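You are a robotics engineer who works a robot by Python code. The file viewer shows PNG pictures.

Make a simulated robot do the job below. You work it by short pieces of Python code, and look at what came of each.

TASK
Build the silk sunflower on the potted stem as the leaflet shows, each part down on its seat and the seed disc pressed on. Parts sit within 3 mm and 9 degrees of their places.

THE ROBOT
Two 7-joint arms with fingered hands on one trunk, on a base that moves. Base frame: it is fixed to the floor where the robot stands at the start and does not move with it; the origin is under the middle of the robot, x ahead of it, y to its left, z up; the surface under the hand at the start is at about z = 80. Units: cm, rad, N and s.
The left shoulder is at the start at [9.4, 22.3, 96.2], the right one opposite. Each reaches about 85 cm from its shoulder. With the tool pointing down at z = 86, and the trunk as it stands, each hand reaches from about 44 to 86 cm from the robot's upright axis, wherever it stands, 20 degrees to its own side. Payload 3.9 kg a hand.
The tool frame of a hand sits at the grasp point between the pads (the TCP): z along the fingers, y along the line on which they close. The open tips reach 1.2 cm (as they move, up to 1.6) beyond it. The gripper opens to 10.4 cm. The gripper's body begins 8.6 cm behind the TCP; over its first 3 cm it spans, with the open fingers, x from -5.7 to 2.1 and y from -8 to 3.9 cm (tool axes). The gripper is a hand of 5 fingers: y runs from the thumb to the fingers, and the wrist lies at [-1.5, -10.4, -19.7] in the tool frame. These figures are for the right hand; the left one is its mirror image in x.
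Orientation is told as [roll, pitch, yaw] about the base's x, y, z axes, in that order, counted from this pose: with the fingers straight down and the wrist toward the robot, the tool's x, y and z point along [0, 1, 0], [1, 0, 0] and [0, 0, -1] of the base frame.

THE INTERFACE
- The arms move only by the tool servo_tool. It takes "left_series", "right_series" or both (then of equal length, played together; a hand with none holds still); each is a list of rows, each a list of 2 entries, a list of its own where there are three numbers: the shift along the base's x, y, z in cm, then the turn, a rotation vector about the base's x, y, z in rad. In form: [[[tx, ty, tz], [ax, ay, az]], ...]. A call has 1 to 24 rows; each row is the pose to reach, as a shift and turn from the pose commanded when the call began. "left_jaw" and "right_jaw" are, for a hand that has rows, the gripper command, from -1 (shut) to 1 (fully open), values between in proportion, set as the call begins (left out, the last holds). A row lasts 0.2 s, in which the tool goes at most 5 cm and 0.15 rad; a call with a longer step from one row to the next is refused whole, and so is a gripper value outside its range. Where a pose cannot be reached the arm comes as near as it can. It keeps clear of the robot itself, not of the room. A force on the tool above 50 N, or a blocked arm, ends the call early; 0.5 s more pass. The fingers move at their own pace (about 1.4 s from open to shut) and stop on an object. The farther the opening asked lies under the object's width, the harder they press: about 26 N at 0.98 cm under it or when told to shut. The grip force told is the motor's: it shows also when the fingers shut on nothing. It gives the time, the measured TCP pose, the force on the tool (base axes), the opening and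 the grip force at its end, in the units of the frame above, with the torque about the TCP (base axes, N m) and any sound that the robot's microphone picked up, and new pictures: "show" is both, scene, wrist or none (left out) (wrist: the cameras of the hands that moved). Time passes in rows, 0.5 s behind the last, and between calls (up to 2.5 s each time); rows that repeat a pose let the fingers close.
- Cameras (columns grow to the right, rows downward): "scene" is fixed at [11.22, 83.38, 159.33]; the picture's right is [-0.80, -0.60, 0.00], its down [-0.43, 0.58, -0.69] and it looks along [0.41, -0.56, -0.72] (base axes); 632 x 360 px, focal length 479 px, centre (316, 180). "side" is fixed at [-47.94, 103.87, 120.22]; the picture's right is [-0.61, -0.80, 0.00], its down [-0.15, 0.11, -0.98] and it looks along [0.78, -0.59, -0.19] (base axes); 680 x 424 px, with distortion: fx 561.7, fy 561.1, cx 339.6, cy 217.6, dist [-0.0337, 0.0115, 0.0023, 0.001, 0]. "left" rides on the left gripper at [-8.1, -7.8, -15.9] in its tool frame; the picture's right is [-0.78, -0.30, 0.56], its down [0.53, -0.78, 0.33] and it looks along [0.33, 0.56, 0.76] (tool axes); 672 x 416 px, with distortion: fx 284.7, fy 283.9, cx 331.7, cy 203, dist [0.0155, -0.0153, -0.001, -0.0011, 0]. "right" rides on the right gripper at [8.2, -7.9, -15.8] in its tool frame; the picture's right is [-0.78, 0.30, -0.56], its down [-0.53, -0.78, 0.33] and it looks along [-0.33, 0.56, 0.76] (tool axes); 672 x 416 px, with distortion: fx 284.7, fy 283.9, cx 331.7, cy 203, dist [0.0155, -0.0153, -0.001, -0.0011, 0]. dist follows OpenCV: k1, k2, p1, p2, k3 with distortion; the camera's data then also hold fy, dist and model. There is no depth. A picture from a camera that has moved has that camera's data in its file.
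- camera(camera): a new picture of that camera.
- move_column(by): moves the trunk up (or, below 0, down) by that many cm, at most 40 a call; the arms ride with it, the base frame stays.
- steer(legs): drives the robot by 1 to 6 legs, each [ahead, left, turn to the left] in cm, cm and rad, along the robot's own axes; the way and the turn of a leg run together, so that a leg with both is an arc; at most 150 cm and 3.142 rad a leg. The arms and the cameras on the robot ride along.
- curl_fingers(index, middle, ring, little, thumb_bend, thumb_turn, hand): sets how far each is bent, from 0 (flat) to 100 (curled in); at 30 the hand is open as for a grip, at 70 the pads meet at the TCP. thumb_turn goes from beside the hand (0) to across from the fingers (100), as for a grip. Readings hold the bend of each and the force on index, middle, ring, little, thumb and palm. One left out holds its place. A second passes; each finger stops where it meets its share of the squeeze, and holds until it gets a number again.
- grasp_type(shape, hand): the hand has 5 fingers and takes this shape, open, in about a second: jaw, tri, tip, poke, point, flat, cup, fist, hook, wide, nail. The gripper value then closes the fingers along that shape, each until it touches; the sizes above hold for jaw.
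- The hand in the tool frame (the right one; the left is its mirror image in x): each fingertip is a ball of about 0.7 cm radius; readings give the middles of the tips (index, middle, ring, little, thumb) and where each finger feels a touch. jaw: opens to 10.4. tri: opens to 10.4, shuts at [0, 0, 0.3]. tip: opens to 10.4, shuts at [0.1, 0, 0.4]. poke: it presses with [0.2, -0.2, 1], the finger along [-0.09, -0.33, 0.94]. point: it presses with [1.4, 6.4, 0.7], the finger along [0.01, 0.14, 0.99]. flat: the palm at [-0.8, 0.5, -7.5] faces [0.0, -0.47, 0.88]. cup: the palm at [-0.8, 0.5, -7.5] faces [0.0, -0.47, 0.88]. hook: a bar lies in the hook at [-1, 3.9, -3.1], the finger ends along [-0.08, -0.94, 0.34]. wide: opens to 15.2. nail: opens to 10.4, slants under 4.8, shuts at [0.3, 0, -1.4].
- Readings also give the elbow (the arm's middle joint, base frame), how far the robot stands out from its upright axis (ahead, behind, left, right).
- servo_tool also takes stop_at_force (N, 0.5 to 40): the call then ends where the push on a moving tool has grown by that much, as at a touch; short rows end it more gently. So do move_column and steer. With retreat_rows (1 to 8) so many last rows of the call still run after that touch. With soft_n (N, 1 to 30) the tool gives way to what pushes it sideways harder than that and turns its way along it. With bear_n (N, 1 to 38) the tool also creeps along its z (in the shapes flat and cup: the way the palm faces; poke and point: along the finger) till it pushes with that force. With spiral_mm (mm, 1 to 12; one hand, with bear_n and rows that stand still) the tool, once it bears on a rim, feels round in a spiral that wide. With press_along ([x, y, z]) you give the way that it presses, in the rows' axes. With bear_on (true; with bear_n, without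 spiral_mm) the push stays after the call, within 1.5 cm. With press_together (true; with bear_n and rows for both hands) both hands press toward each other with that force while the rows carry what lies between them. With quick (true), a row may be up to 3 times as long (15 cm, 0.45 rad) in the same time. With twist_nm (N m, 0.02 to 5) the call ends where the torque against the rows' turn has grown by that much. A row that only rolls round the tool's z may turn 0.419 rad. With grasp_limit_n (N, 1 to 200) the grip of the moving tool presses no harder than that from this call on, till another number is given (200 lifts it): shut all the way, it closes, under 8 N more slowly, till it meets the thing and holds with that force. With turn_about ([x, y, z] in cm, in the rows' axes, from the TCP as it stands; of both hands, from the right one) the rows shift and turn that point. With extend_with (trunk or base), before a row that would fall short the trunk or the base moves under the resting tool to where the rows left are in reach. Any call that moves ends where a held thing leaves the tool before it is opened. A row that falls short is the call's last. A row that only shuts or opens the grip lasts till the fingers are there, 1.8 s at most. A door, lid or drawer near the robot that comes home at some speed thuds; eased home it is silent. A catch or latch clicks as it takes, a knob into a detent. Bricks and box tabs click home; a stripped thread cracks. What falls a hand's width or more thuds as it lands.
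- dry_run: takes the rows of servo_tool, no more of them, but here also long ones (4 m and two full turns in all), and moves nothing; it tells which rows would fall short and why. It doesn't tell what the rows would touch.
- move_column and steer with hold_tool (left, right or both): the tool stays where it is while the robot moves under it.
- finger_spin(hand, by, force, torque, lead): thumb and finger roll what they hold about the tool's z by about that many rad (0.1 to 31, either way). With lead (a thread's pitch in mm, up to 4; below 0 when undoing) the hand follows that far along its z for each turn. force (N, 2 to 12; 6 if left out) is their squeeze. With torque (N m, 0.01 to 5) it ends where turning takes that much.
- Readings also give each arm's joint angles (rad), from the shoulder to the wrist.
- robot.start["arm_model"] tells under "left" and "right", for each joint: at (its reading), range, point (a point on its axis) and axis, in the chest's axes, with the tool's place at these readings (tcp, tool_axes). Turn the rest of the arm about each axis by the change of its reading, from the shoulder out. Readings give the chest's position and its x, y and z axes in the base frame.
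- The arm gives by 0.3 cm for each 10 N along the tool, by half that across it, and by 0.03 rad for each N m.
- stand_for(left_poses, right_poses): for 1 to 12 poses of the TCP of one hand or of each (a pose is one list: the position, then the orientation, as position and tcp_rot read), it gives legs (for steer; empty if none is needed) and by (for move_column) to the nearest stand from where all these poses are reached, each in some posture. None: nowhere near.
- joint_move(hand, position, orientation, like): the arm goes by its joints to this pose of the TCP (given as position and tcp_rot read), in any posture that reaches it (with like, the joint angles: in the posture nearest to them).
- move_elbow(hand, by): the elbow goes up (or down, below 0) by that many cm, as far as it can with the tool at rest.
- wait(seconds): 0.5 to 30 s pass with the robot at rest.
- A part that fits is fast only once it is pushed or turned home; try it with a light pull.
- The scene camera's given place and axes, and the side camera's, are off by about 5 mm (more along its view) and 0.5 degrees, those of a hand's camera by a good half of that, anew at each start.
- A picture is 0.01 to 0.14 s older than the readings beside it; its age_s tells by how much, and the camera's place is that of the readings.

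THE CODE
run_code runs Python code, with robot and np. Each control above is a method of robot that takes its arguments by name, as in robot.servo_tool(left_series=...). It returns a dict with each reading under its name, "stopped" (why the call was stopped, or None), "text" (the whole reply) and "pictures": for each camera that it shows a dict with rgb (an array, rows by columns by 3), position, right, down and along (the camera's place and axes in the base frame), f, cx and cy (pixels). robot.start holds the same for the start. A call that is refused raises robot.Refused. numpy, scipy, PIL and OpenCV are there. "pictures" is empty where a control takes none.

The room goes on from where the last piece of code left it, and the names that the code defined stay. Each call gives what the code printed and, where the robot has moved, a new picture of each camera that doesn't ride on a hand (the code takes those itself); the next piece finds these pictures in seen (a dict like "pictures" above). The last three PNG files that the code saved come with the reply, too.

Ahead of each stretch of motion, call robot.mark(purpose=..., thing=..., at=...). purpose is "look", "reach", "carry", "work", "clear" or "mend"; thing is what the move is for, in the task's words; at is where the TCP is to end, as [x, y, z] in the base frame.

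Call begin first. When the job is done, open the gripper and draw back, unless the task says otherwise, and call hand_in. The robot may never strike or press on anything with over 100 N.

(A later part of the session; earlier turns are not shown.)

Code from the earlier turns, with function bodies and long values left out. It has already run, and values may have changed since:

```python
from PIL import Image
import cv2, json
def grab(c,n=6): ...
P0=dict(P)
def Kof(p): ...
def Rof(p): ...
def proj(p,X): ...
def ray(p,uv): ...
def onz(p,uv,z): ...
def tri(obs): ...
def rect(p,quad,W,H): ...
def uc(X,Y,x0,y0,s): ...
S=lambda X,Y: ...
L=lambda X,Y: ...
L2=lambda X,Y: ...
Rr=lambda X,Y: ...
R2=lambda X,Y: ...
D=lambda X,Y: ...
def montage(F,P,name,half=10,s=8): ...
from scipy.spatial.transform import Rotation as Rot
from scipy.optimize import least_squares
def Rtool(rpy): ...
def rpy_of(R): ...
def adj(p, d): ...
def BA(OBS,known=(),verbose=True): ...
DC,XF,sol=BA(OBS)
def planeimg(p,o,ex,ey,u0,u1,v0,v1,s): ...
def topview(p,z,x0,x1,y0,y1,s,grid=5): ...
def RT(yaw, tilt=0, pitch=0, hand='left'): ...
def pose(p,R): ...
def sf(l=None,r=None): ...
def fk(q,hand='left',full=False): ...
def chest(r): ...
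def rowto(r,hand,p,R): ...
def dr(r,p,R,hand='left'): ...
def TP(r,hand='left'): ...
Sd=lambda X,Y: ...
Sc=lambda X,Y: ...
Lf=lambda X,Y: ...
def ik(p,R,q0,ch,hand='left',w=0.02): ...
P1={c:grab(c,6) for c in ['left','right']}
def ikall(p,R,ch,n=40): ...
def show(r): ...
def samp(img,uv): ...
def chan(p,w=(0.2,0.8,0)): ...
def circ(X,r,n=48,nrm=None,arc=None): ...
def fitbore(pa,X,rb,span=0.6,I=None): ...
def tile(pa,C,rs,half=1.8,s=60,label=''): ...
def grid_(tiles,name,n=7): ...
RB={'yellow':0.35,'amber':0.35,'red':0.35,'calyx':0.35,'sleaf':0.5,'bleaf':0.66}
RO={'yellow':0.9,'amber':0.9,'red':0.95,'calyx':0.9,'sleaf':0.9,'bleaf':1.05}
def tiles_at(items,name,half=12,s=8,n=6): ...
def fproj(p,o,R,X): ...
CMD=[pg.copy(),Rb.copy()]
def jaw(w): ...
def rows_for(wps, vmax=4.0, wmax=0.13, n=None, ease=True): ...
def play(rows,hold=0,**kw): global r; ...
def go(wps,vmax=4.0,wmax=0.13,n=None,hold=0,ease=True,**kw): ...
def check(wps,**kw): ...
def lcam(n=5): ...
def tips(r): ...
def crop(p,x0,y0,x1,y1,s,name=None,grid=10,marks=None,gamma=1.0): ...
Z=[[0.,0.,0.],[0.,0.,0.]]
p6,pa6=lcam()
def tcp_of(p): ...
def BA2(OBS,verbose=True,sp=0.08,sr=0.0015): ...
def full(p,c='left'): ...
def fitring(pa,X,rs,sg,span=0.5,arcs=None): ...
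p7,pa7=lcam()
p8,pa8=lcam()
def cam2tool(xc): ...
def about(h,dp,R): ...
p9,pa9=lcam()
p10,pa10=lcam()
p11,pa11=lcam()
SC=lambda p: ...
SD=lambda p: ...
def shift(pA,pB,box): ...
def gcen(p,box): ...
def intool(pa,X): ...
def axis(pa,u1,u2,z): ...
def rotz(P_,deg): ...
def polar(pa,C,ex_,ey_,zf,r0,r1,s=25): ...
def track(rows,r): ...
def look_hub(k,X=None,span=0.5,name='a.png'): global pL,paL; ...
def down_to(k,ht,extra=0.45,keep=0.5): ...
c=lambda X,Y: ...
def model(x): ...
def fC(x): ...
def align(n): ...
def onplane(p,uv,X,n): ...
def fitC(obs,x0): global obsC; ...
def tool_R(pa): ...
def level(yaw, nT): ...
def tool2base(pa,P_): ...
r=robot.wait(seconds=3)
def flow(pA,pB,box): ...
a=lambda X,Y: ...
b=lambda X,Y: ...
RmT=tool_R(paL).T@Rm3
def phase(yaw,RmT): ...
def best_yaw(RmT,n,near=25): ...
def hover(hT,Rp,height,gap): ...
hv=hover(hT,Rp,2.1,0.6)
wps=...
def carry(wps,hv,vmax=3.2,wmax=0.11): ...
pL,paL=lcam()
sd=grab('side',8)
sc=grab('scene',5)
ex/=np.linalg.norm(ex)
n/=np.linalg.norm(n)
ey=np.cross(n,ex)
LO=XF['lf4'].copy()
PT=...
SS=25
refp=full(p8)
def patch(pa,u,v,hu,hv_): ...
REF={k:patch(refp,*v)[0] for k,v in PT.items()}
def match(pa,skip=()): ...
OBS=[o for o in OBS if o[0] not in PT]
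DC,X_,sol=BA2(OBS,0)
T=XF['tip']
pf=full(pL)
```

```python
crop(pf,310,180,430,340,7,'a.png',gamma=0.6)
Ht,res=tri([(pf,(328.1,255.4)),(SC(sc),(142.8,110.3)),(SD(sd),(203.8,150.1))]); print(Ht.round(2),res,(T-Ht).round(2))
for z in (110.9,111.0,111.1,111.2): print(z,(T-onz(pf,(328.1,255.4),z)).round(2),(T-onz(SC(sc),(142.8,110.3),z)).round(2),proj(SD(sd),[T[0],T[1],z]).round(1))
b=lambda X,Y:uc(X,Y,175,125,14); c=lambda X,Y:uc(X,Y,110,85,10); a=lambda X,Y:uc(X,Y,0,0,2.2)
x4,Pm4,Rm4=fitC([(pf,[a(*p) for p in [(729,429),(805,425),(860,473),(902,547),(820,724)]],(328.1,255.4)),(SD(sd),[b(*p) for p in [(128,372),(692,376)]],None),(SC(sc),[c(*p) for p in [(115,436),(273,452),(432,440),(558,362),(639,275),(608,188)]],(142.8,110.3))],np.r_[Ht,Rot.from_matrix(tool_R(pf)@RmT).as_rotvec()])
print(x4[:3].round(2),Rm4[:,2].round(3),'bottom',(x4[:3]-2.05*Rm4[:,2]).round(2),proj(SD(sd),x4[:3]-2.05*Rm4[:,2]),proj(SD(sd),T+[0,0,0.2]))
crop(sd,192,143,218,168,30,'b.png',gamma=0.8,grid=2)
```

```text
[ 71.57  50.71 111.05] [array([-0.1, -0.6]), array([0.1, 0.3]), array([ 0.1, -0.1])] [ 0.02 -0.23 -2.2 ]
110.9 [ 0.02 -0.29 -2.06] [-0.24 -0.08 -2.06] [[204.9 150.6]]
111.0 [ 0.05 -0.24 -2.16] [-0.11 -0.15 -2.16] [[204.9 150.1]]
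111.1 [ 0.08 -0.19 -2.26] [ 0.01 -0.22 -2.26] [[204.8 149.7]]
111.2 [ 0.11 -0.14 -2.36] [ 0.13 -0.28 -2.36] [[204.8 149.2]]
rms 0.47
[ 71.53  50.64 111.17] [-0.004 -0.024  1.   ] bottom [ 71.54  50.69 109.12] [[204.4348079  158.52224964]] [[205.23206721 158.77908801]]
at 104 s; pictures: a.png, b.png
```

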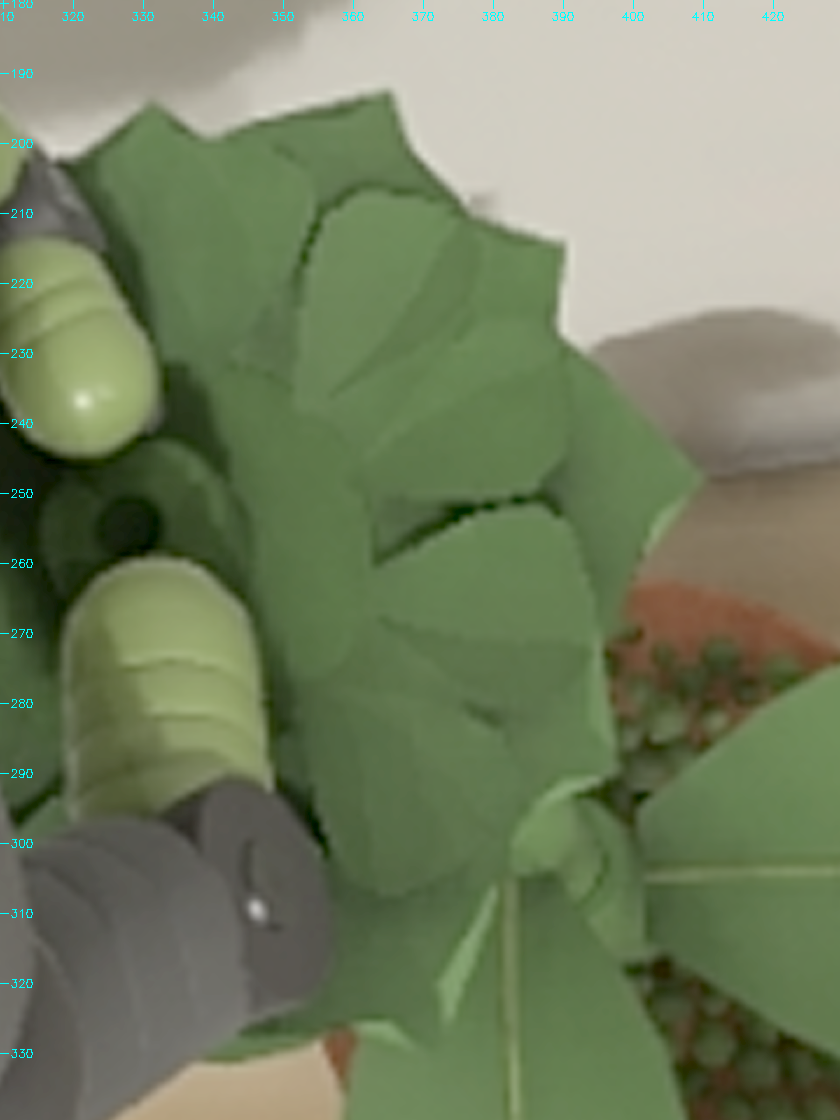

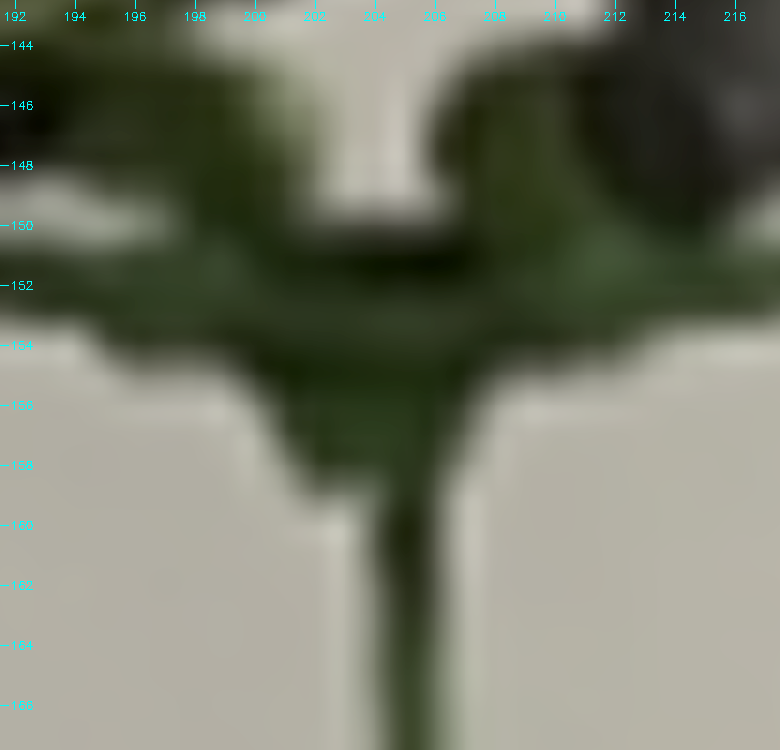

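```python
def locate(p,skip=()):
    pa_=adj(p,DC['left']); m=match(pa_,skip); Xs=np.array([XF[k] for k in m]); uv=np.array([m[k] for k in m])
    s=least_squares(lambda e:np.r_[e/np.array([.09]*3+[.0012]*3),((proj(adj(p,DC['left']+e),Xs)-uv)/0.15).ravel()],np.zeros(6),x_scale=[.1]*3+[.001]*3,loss='soft_l1',f_scale=2)
    p['e']=s.x; print('located on',len(m),'patches',s.x.round(3),'rms',np.sqrt(np.mean(s.fun[6:]**2)).round(2)); return full(p)
play([[[0.02,-0.12,0.12],[0,0,0]],[[0.04,-0.23,0.15],[0,0,0]]])
pL,paL=lcam(); pf=locate(pL); sd=grab('side',8); sc=grab('scene',5)
Ht2=tool2base(pf,intool(full(OBS[-1][2]),Ht)); print(Ht2.round(2),(T-Ht2).round(2))
crop(pf,305,230,365,285,14,'a.png',gamma=0.45,marks=proj(pf,[[T[0],T[1],Ht2[2]],Ht2]))
crop(sd,192,143,218,168,30,'b.png',gamma=0.8,grid=2)
```

```text
stop: None | t 105.7 pos [71.6, 50.33, 110.48] rot [-0.218, -0.028, 0.485] F [-1.0, -0.9, -0.1] T [0.01, -0.01, -0.02]
  w 1.5 grip 3.5 ff [1.7, 0.0, 0.0, 0.1, 1.7, 0.0] idx [-0.3, 1.44, -1.37] thumb [-0.22, -1.16, -1.62] q [2.133, 0.728, -1.689, 1.075, 1.4, -1.283, 0.915] elbow [31.48, 58.41, 119.75]
  > left_touch: [[0.09, 0.97, -0.99], -, -, -, [0.21, -0.7, -0.8]]
  > left joints allow a turn about the tool's z of: [1.222, -0.873]
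located on 8 patches [-0.08  -0.04   0.119 -0.    -0.    -0.   ] rms 0.22
[ 71.7   50.43 111.26] [-0.1   0.05 -2.42]
at 106 s; pictures: scene, side, a.png, b.png
```

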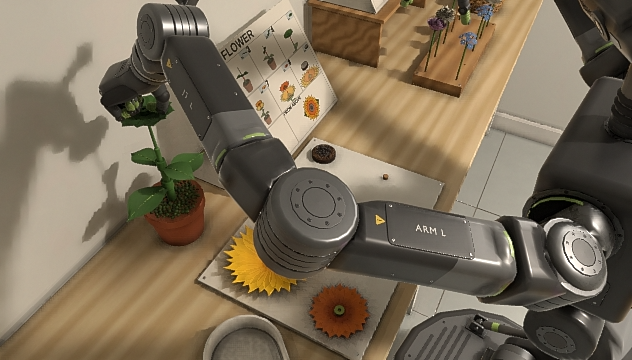

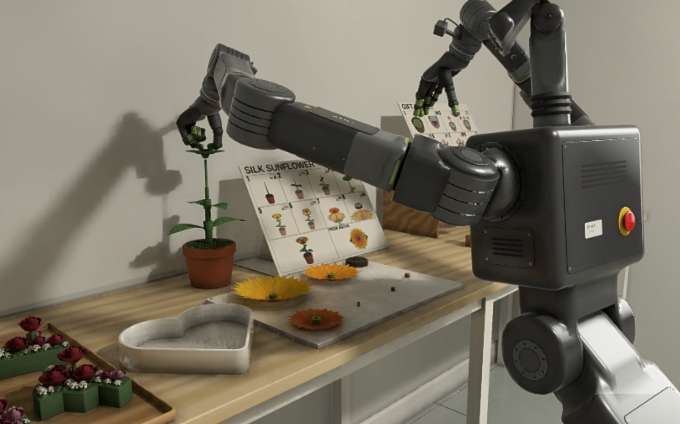

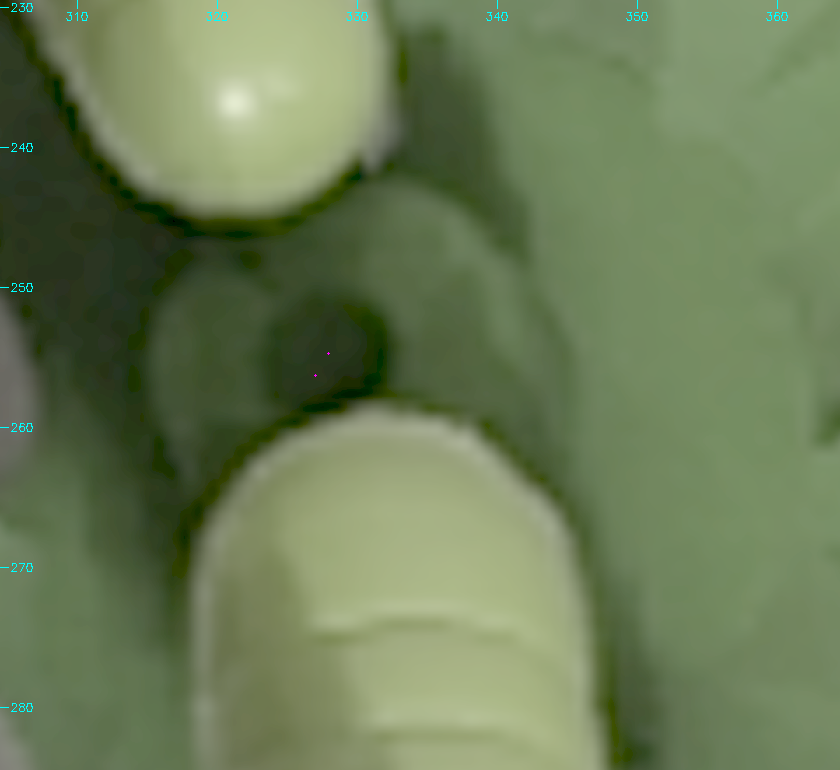

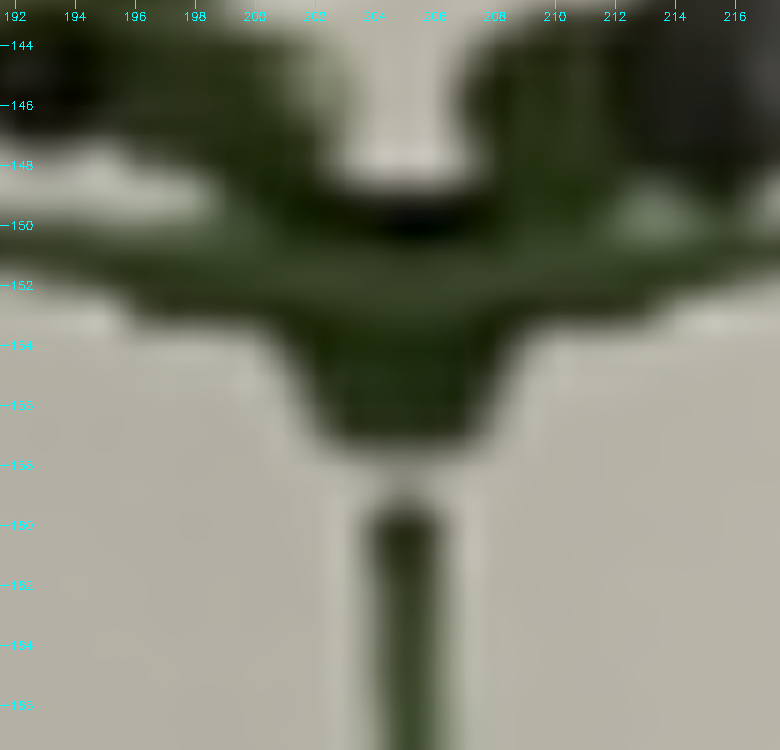

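```python
d=np.array([-0.09,0.04,0]); Rkeep=CMD[1].copy(); cbase=CMD[0]+d
play([[list(map(float,d+[0,0,z])),[0,0,0]] for z in (-0.1,-0.3,-0.5,-0.7,-0.95,-1.25,-1.6,-2.0,-2.4,-2.8)],stop_at_force=2.0); CMD[1]=Rkeep
pL,paL=lcam(); pf=locate(pL); sd=grab('side',8)
crop(pf,290,190,420,330,7,'a.png',gamma=0.5,marks=proj(pf,[T]))
crop(sd,175,135,240,195,14,'b.png',gamma=0.6)
```

```text
stop: None | t 108.2 pos [71.49, 50.25, 107.84] rot [-0.218, -0.03, 0.485] F [0.8, 0.8, 0.4] T [0.01, -0.01, 0.0]
  w 1.48 grip 4.0 ff [2.2, 0.0, 0.1, 0.0, 1.2, 0.0] idx [-0.3, 1.59, -1.52] thumb [-0.27, -1.24, -1.51] q [2.093, 0.766, -1.691, 1.148, 1.368, -1.248, 0.962] elbow [30.91, 59.59, 118.32]
  > left_touch: [[0.23, 1.12, -0.81], -, -, -, [0.04, -0.56, -0.93]]
  > left joints allow a turn about the tool's z of: [1.396, -1.047]
located on 6 patches [-0.076  0.007 -0.113 -0.    -0.001  0.001] rms 0.29
at 108 s; pictures: scene, side, a.png, b.png
```

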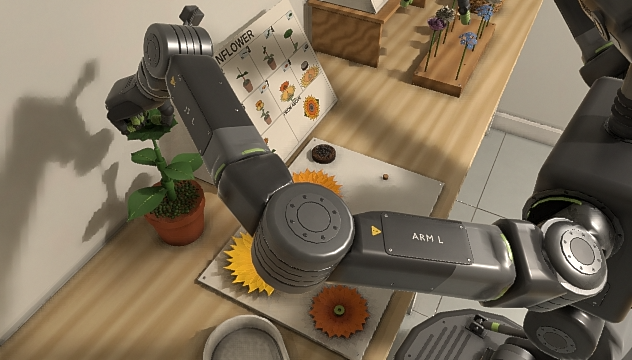

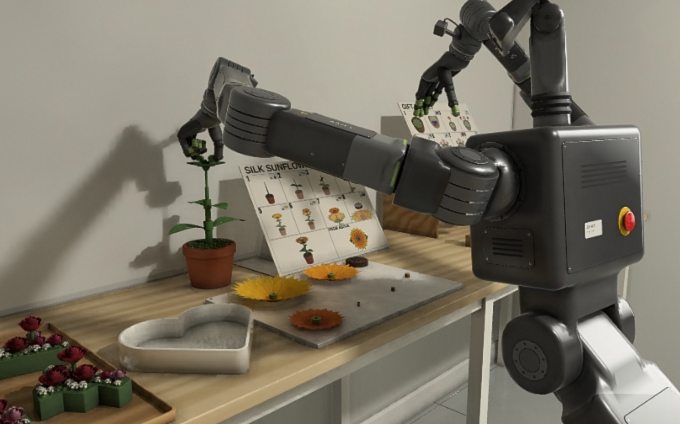

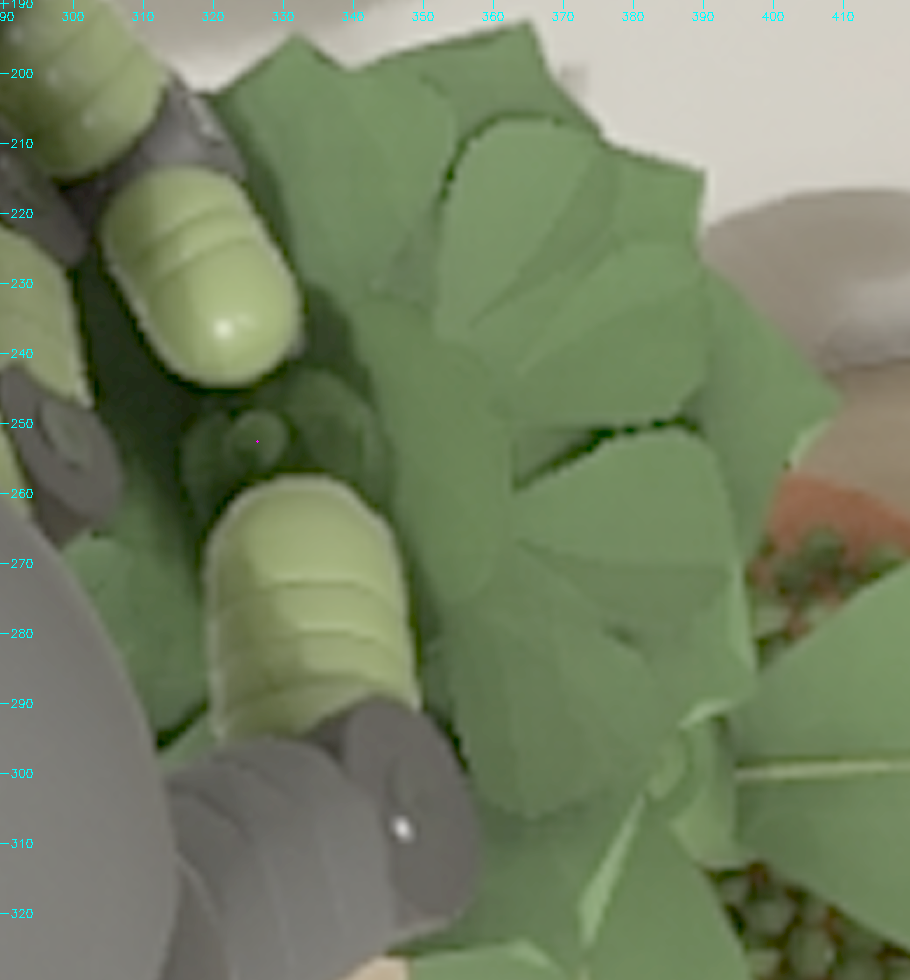

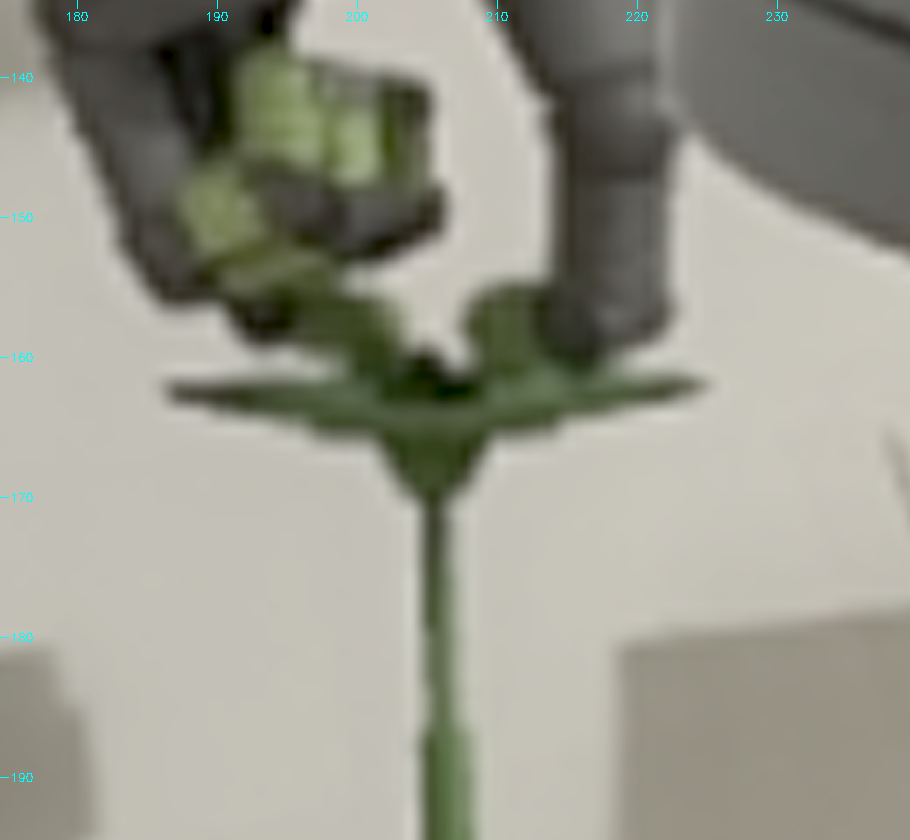

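```python
d=np.array([0.05,0.05,0])
play([[list(map(float,d+[0,0,z])),[0,0,0]] for z in (-0.3,-0.8,-1.3,-1.8,-2.3,-2.8,-3.2,-3.5,-3.7,-3.85,-4.0)],stop_at_force=2.5); CMD[1]=Rkeep
pL,paL=lcam(); sd=grab('side',8)
crop(paL,250,170,450,370,5,'a.png',gamma=0.5)
crop(sd,170,145,245,215,13,'b.png',gamma=0.6)
```

```text
stop: None | t 110.9 pos [71.55, 50.43, 103.99] rot [-0.218, -0.03, 0.485] F [0.1, 0.0, 2.3] T [-0.01, -0.04, 0.04]
  w 1.49 grip 3.0 ff [2.8, 0.0, 0.0, 0.0, 2.5, 0.1] idx [-0.28, 1.48, -1.37] thumb [-0.2, -1.16, -1.55] q [2.026, 0.799, -1.695, 1.208, 1.325, -1.192, 1.011] elbow [31.25, 60.36, 116.61]
  > left_touch: [[-0.06, 0.98, -0.86], -, -, -, [0.15, -0.5, -0.98]]
  > left joints allow a turn about the tool's z of: [1.396, -1.222]
at 111 s; pictures: scene, side, a.png, b.png
```

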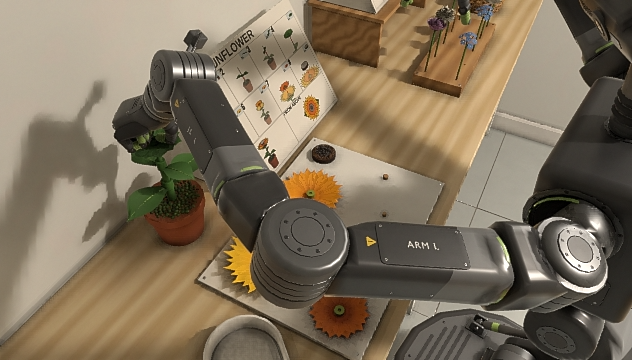

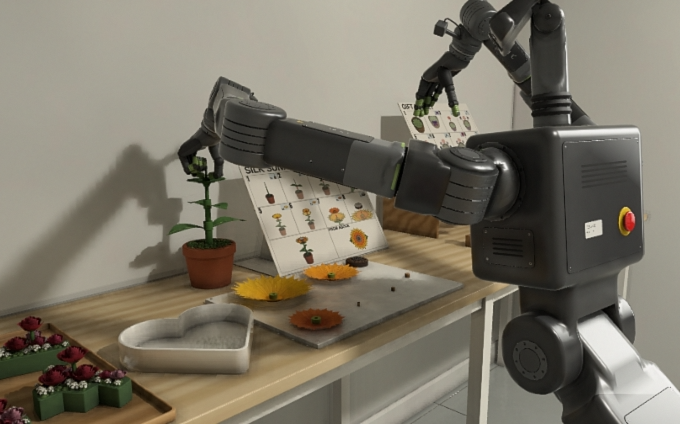

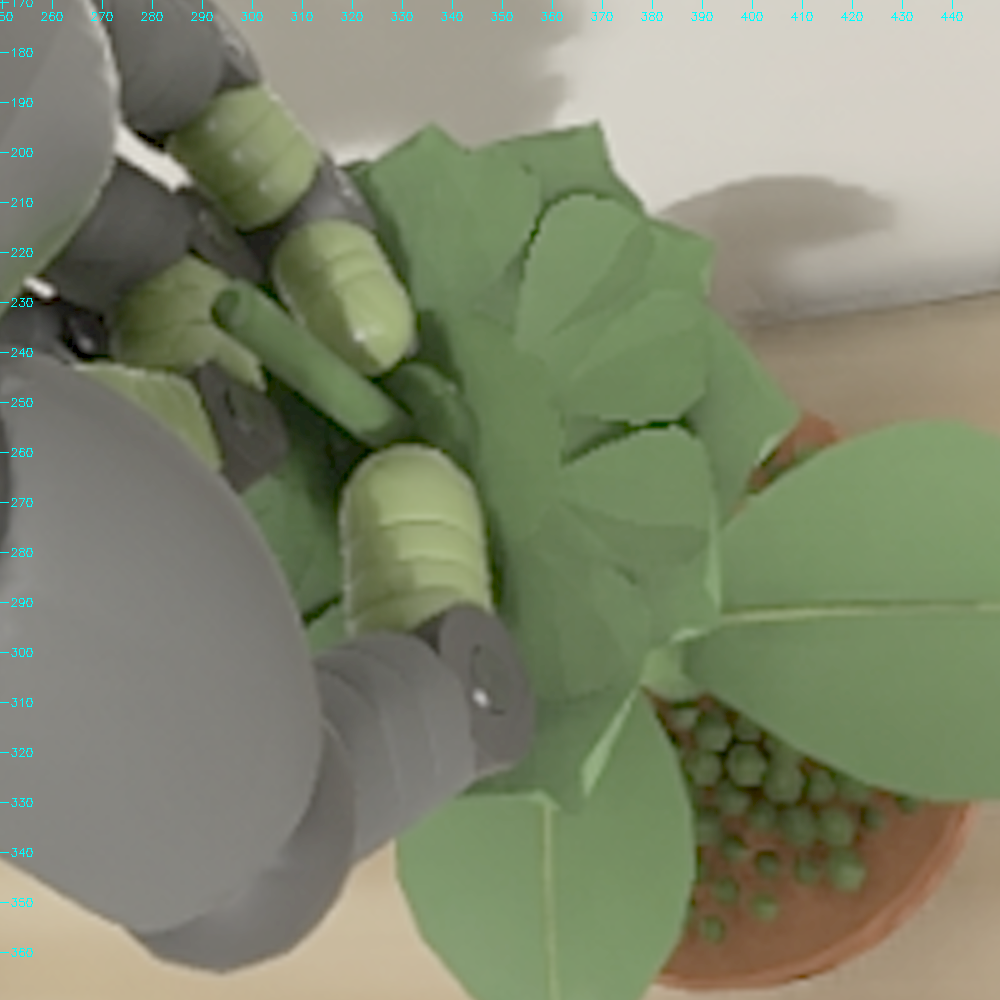

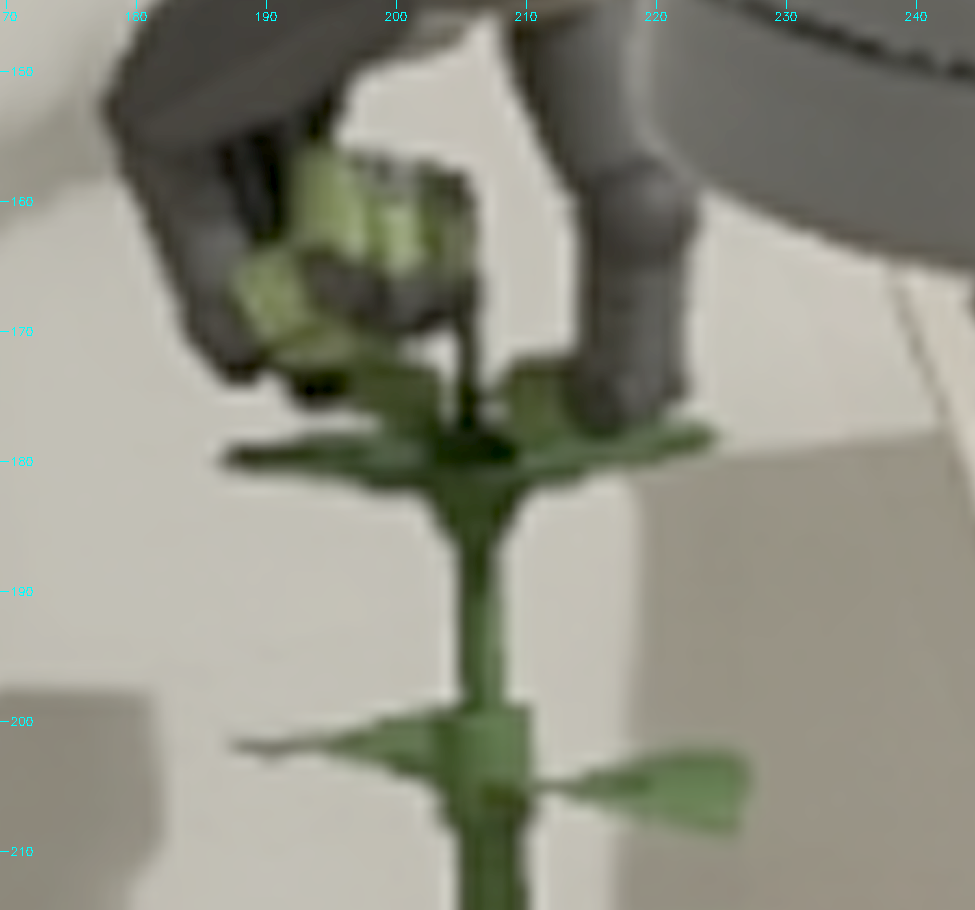

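```python
import inspect
print(XF, RB, RO)
pL,paL=lcam()
pS=grab('scene'); pD=grab('side')
from PIL import Image
Image.fromarray(pL['rgb']).resize((1344,832),Image.LANCZOS).save('a.png')
crop(pD,140,110,280,260,6,'b.png')
Image.fromarray(pS['rgb']).resize((1264,720),Image.LANCZOS).save('c.png')
```

```text
(wps, vmax=4.0, wmax=0.13, n=None, ease=True)
{'amber': array([54.966475  , 27.53578205, 81.94251131]), 'bleaf': array([44.63149985, 12.7378417 , 82.93014589]), 'calyx': array([36.09507082, 34.63973768, 82.95538602]), 'lf1': array([64.5029403 , 35.81998448, 80.3590139 ]), 'lf2': array([70.84509867, 25.80067493, 88.6363743 ]), 'lf3': array([68.08851359, 15.18480867, 81.10635609]), 'lf4': array([69.32191953, 35.62154712, 88.50043465]), 'peg': array([39.02770416, 22.46168278, 81.72041989]), 'red': array([33.6385334 , 46.90077763, 81.92155739]), 'sc1': array([58.46834944, 56.42876522, 80.75003612]), 'sc2': array([65.52006208, 12.06506598, 80.95411508]), 'sc3': array([33.85080353,  6.87022724, 80.76341214]), 'sc4': array([26.81151288, 51.41316151, 80.71520977]), 'sleaf': array([39.0731108 , 20.27298217, 82.85376554]), 'tip': array([ 71.59695356,  50.47496167, 108.8423162 ]), 'yellow': array([50.5000386 , 46.05817853, 81.89866801]), 'bt1': array([54.72971072, 14.41846536, 81.04868123]), 'bt2': array([34.3838415 , 11.19771623, 80.87622123]), 'st1': array([46.56424964, 20.75681499, 80.99459988]), 'st2': array([31.55662084, 19.96488621, 81.09232042]), 'disc': array([60.28337432, 15.44565441, 81.99089309]), 'pS': array([ 78.84137436,  35.77812123, 105.02091447]), 'pK': array([ 79.43854395,  31.99633349, 105.04737463]), 'p1': array([ 77.51031033,  36.52253019, 102.93229176]), 'ppot1': array([75.27080692, 31.59826117, 97.77785743]), 'p5': array([73.26453981, 35.74024451, 95.43189037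]), 'pyel': array([72.85834543, 31.30674853, 93.5694622 ]), 'ppot5': array([71.20315612, 31.01601687, 90.64561841]), 'pleaf': array([68.57198993, 26.70779403, 84.98822156]), 'pflo': array([69.97275395, 25.71361958, 87.12473687]), 'ppotF': array([67.53957747, 25.30717683, 82.83012243]), 'pU': array([ 79.98509937,  28.10803158, 105.17351054]), 'p2': array([ 79.09741505,  26.50228165, 102.993606  ]), 'p6': array([74.80116671, 25.90354118, 95.47669376])} {'yellow': 0.35, 'amber': 0.35, 'red': 0.35, 'calyx': 0.35, 'sleaf': 0.5, 'bleaf': 0.66} {'yellow': 0.9, 'amber': 0.9, 'red': 0.95, 'calyx': 0.9, 'sleaf': 0.9, 'bleaf': 1.05}
at 111 s; pictures: a.png, b.png, c.png
```

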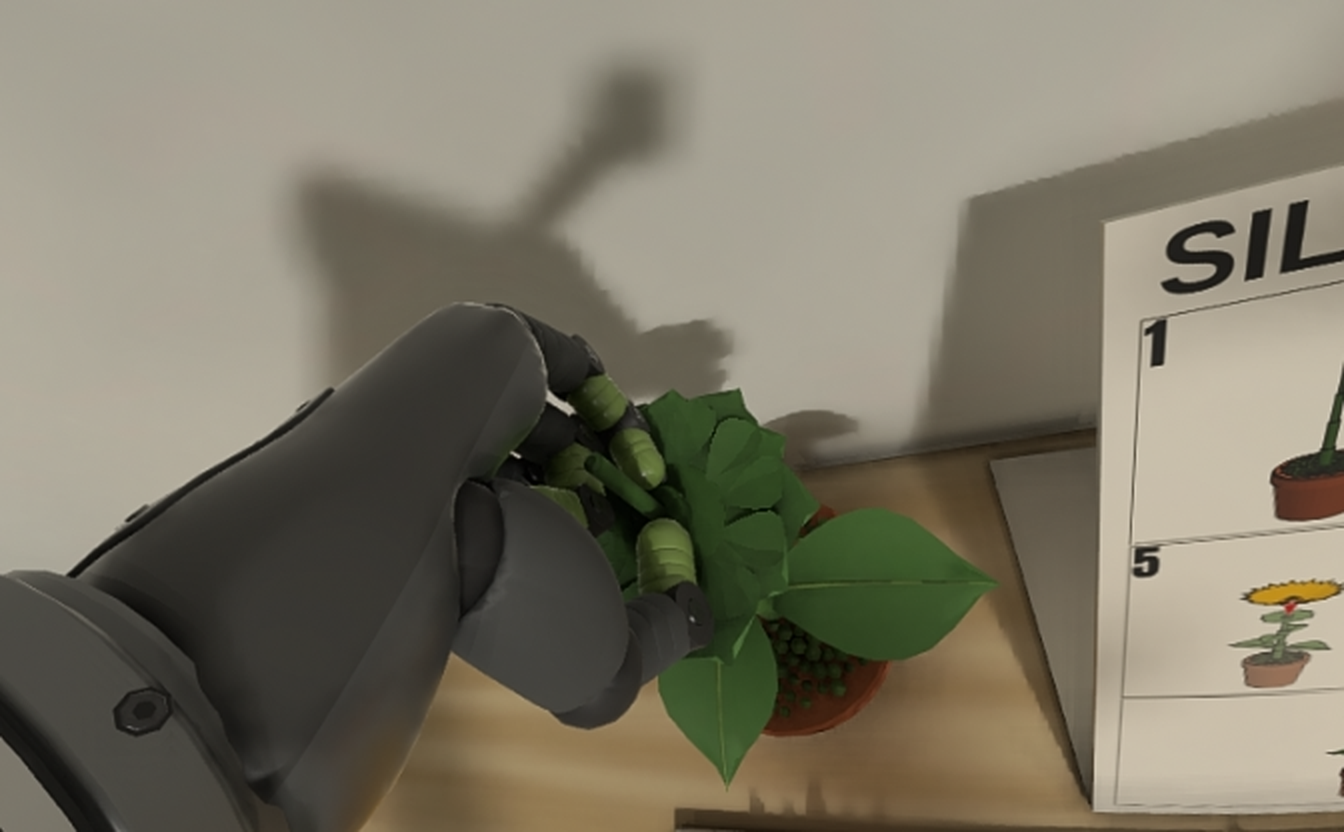

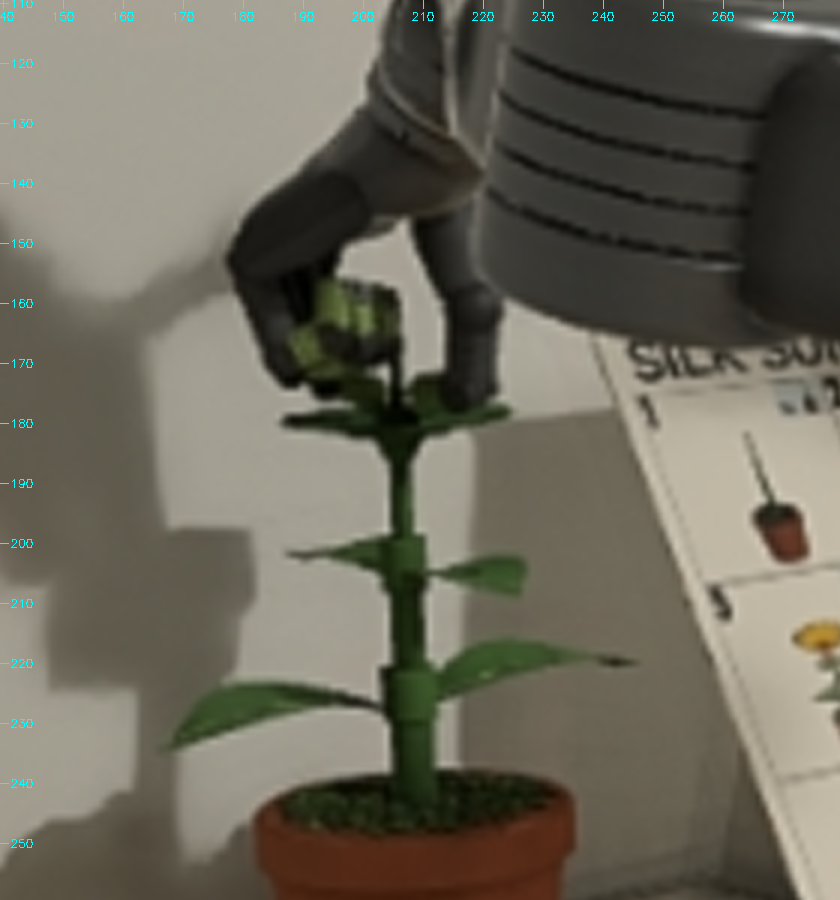

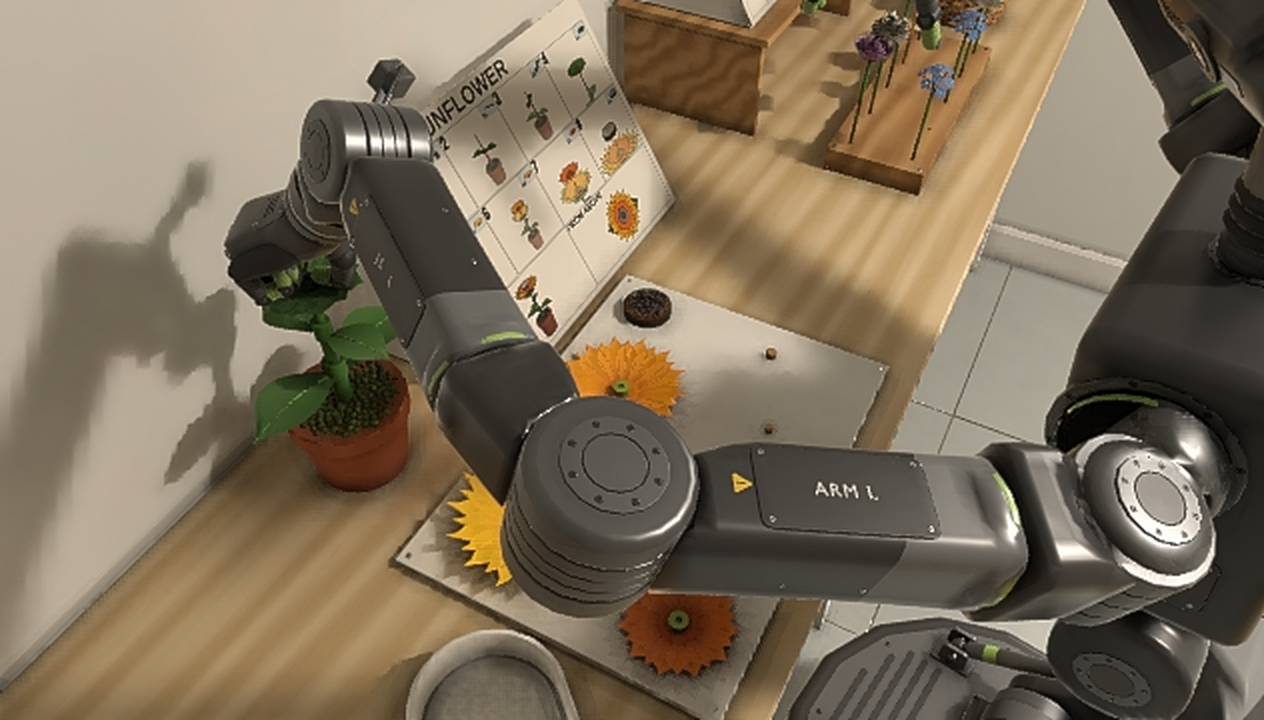

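```python
robot.mark(purpose='clear',thing='calyx',at=[71.5,50.3,111.5])
play([Z]*2,left_jaw=-1,grasp_limit_n=1)
play([[[0,0,z],[0,0,0]] for z in (0,0.1,0.2,0.45,1.0,2.0,3.5,5.5,7.2)],left_jaw=jaw(2.9))
pL,paL=lcam(); pD=grab('side')
Image.fromarray(pL['rgb']).resize((1344,832),Image.LANCZOS).save('a.png')
crop(pD,140,110,280,260,6,'b.png')
print(r['left_fingertips'],r['left_bend'])
```

```text
stop: None | t 111.7 pos [71.56, 50.47, 103.94] rot [-0.218, -0.03, 0.485] F [-0.2, 1.0, 2.5] T [0.01, -0.02, -0.01]
  w 1.43 grip 1.4 ff [1.4, 0.0, 0.0, 0.0, 0.9, 0.0] idx [-0.3, 1.47, -1.27] thumb [-0.28, -1.35, -1.66] q [2.026, 0.799, -1.696, 1.208, 1.325, -1.192, 1.011] elbow [31.25, 60.36, 116.61]
  > left_touch: [[-0.18, 1.05, -0.97], -, -, -, [-0.1, -0.63, -1.01]]
  > left joints allow a turn about the tool's z of: [1.396, -1.222]
stop: None | t 114.9 pos [71.45, 50.44, 111.03] rot [-0.218, -0.03, 0.485] F [0.1, 0.0, -0.6] T [-0.02, -0.01, 0.02]
  w 2.94 grip 0.1 ff [0.1, 0.1, 0.0, 0.0, 0.0, 0.0] idx [-0.22, 2.14, -1.35] thumb [-0.21, -2.18, -1.46] q [2.11, 0.73, -1.648, 1.072, 1.377, -1.3, 0.906] elbow [31.4, 58.62, 119.55]
  > left joints allow a turn about the tool's z of: [1.222, -0.873]
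[[-0.22, 2.14, -1.35], [0.74, -0.32, -4.72], [2.53, -0.69, -5.6], [3.58, -0.84, -6.11], [-0.21, -2.18, -1.46]] [70.0, 93.0, 95.0, 96.0, 50.0, 100.0]
at 115 s; pictures: scene, side, a.png, b.png
```

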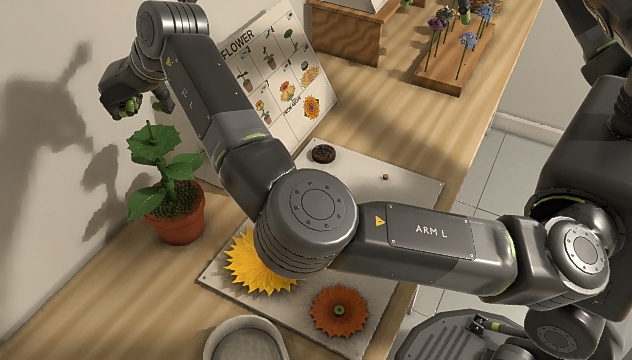

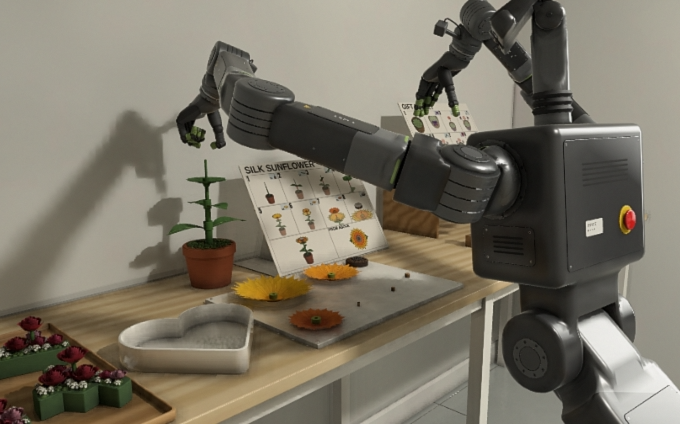

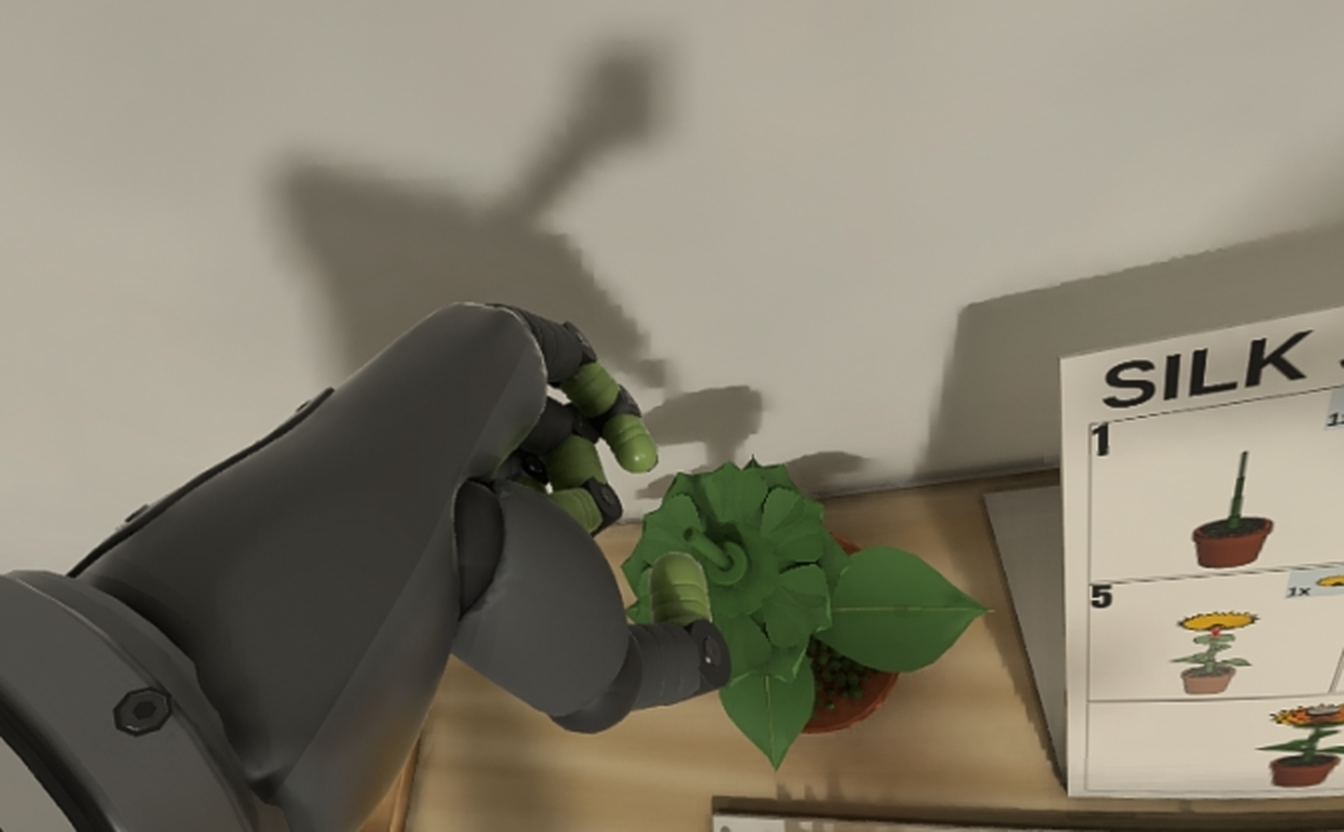

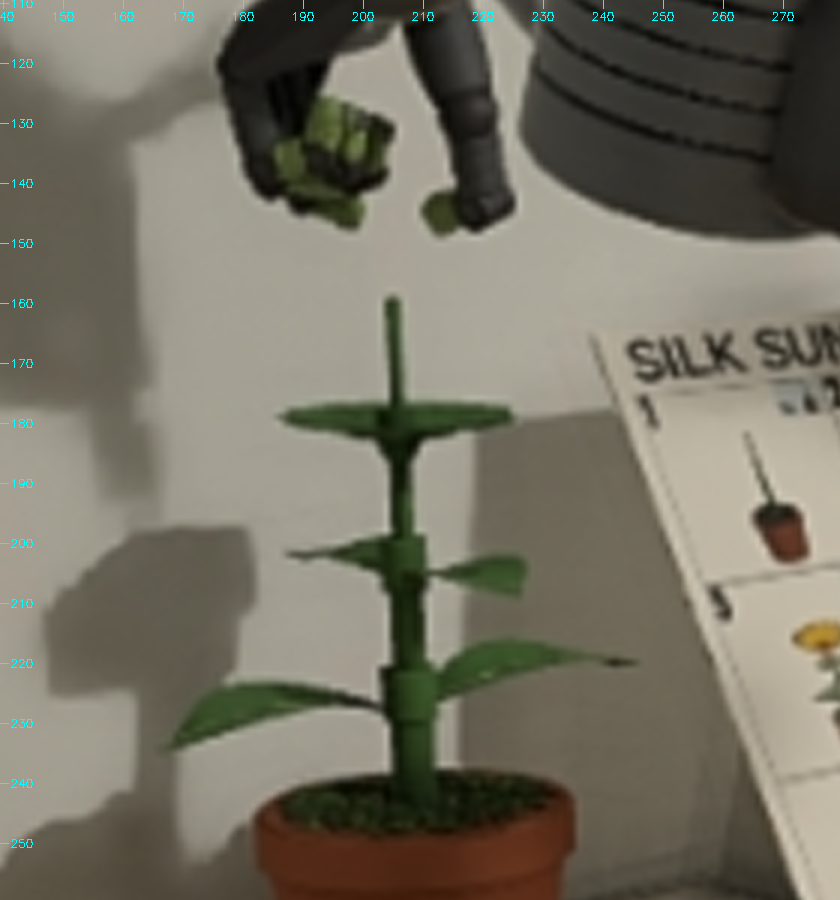

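```python
Gn=np.array([-0.25,-0.15,-0.7])
Ry=RT(-5,8,4); hy=XF['yellow']+[0,0,1.4]-Ry@Gn
print(hy)
wps=[(np.array([63.5,49.3,110.5]),RT(21,12,1)),(np.array([54.5,47.2,101]),RT(8,10,3)),(hy+[0.3,0.1,5.5],RT(-4,8,4)),(hy,Ry)]
rows=check(wps)
for yaw in (25,28):
  for tl in (5,8,12):
    for pt in (0,4,7):
        Rp=RT(yaw,tl,pt); print(yaw,tl,pt,dr(r,hover(np.array([-0.23,0.05,-1.1]),Rp,1.1,3.6),Rp))
```

```text
[50.61160173 46.1991374  82.56199694]
12 rows: every row is in reach
25 5 0 OK
25 5 4 OK
25 5 7 OK
25 8 0 OK
25 8 4 OK
25 8 7 OK
25 12 0 OK
25 12 4 OK
25 12 7 OK
28 5 0 OK
28 5 4 OK
28 5 7 OK
28 8 0 OK
28 8 4 OK
28 8 7 OK
28 12 0 OK
28 12 4 OK
28 12 7 OK
at 115 s; pictures: scene, side
```

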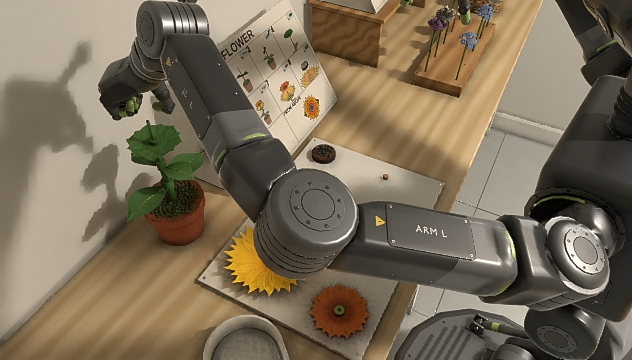

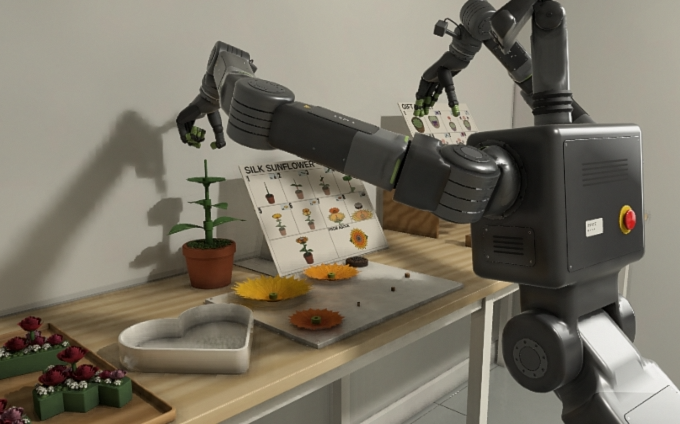

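```python
robot.mark(purpose='reach',thing='yellow petal ring',at=[50.6,46.2,80.6])
wps=[(np.array([63.5,49.3,110.5]),RT(21,12,1)),(np.array([54.5,47.2,101]),RT(8,10,3)),(hy+[0.5,0.15,8],RT(-3,8,4)),(hy+[0,0,2.6],Ry)]
carry(wps,hy,vmax=3.8)
C,ht=look_hub('yellow')
pD=grab('side'); crop(pD,215,230,335,320,8,'b.png')
print(r['left_fingertips'])
```

```text
16 rows
stop: None | t 118.4 pos [50.56, 46.19, 82.28] rot [-0.141, 0.081, -0.082] F [0.0, 0.8, 0.1] T [0.01, -0.01, -0.01]
  w 2.94 grip 0.1 ff [0.0, 0.0, 0.0, 0.0, 0.1, 0.0] idx [-0.22, 2.14, -1.35] thumb [-0.21, -2.18, -1.46] q [1.703, 1.302, -1.812, 2.019, 1.157, -0.853, 0.845] elbow [18.75, 69.39, 108.88]
  > left joints allow a turn about the tool's z of: [3.316, -2.443]
hub [50.47 46.1  81.9 ] score 0.79 px [340.3 261.5] tool [-0.08 -0.05  0.4 ] | cam tcp [50.56 46.23 82.28] cmd [50.61 46.2  82.56]
[[-0.22, 2.14, -1.35], [0.74, -0.32, -4.72], [2.53, -0.69, -5.6], [3.58, -0.84, -6.11], [-0.21, -2.18, -1.46]]
at 118 s; pictures: scene, side, a.png, b.png
```

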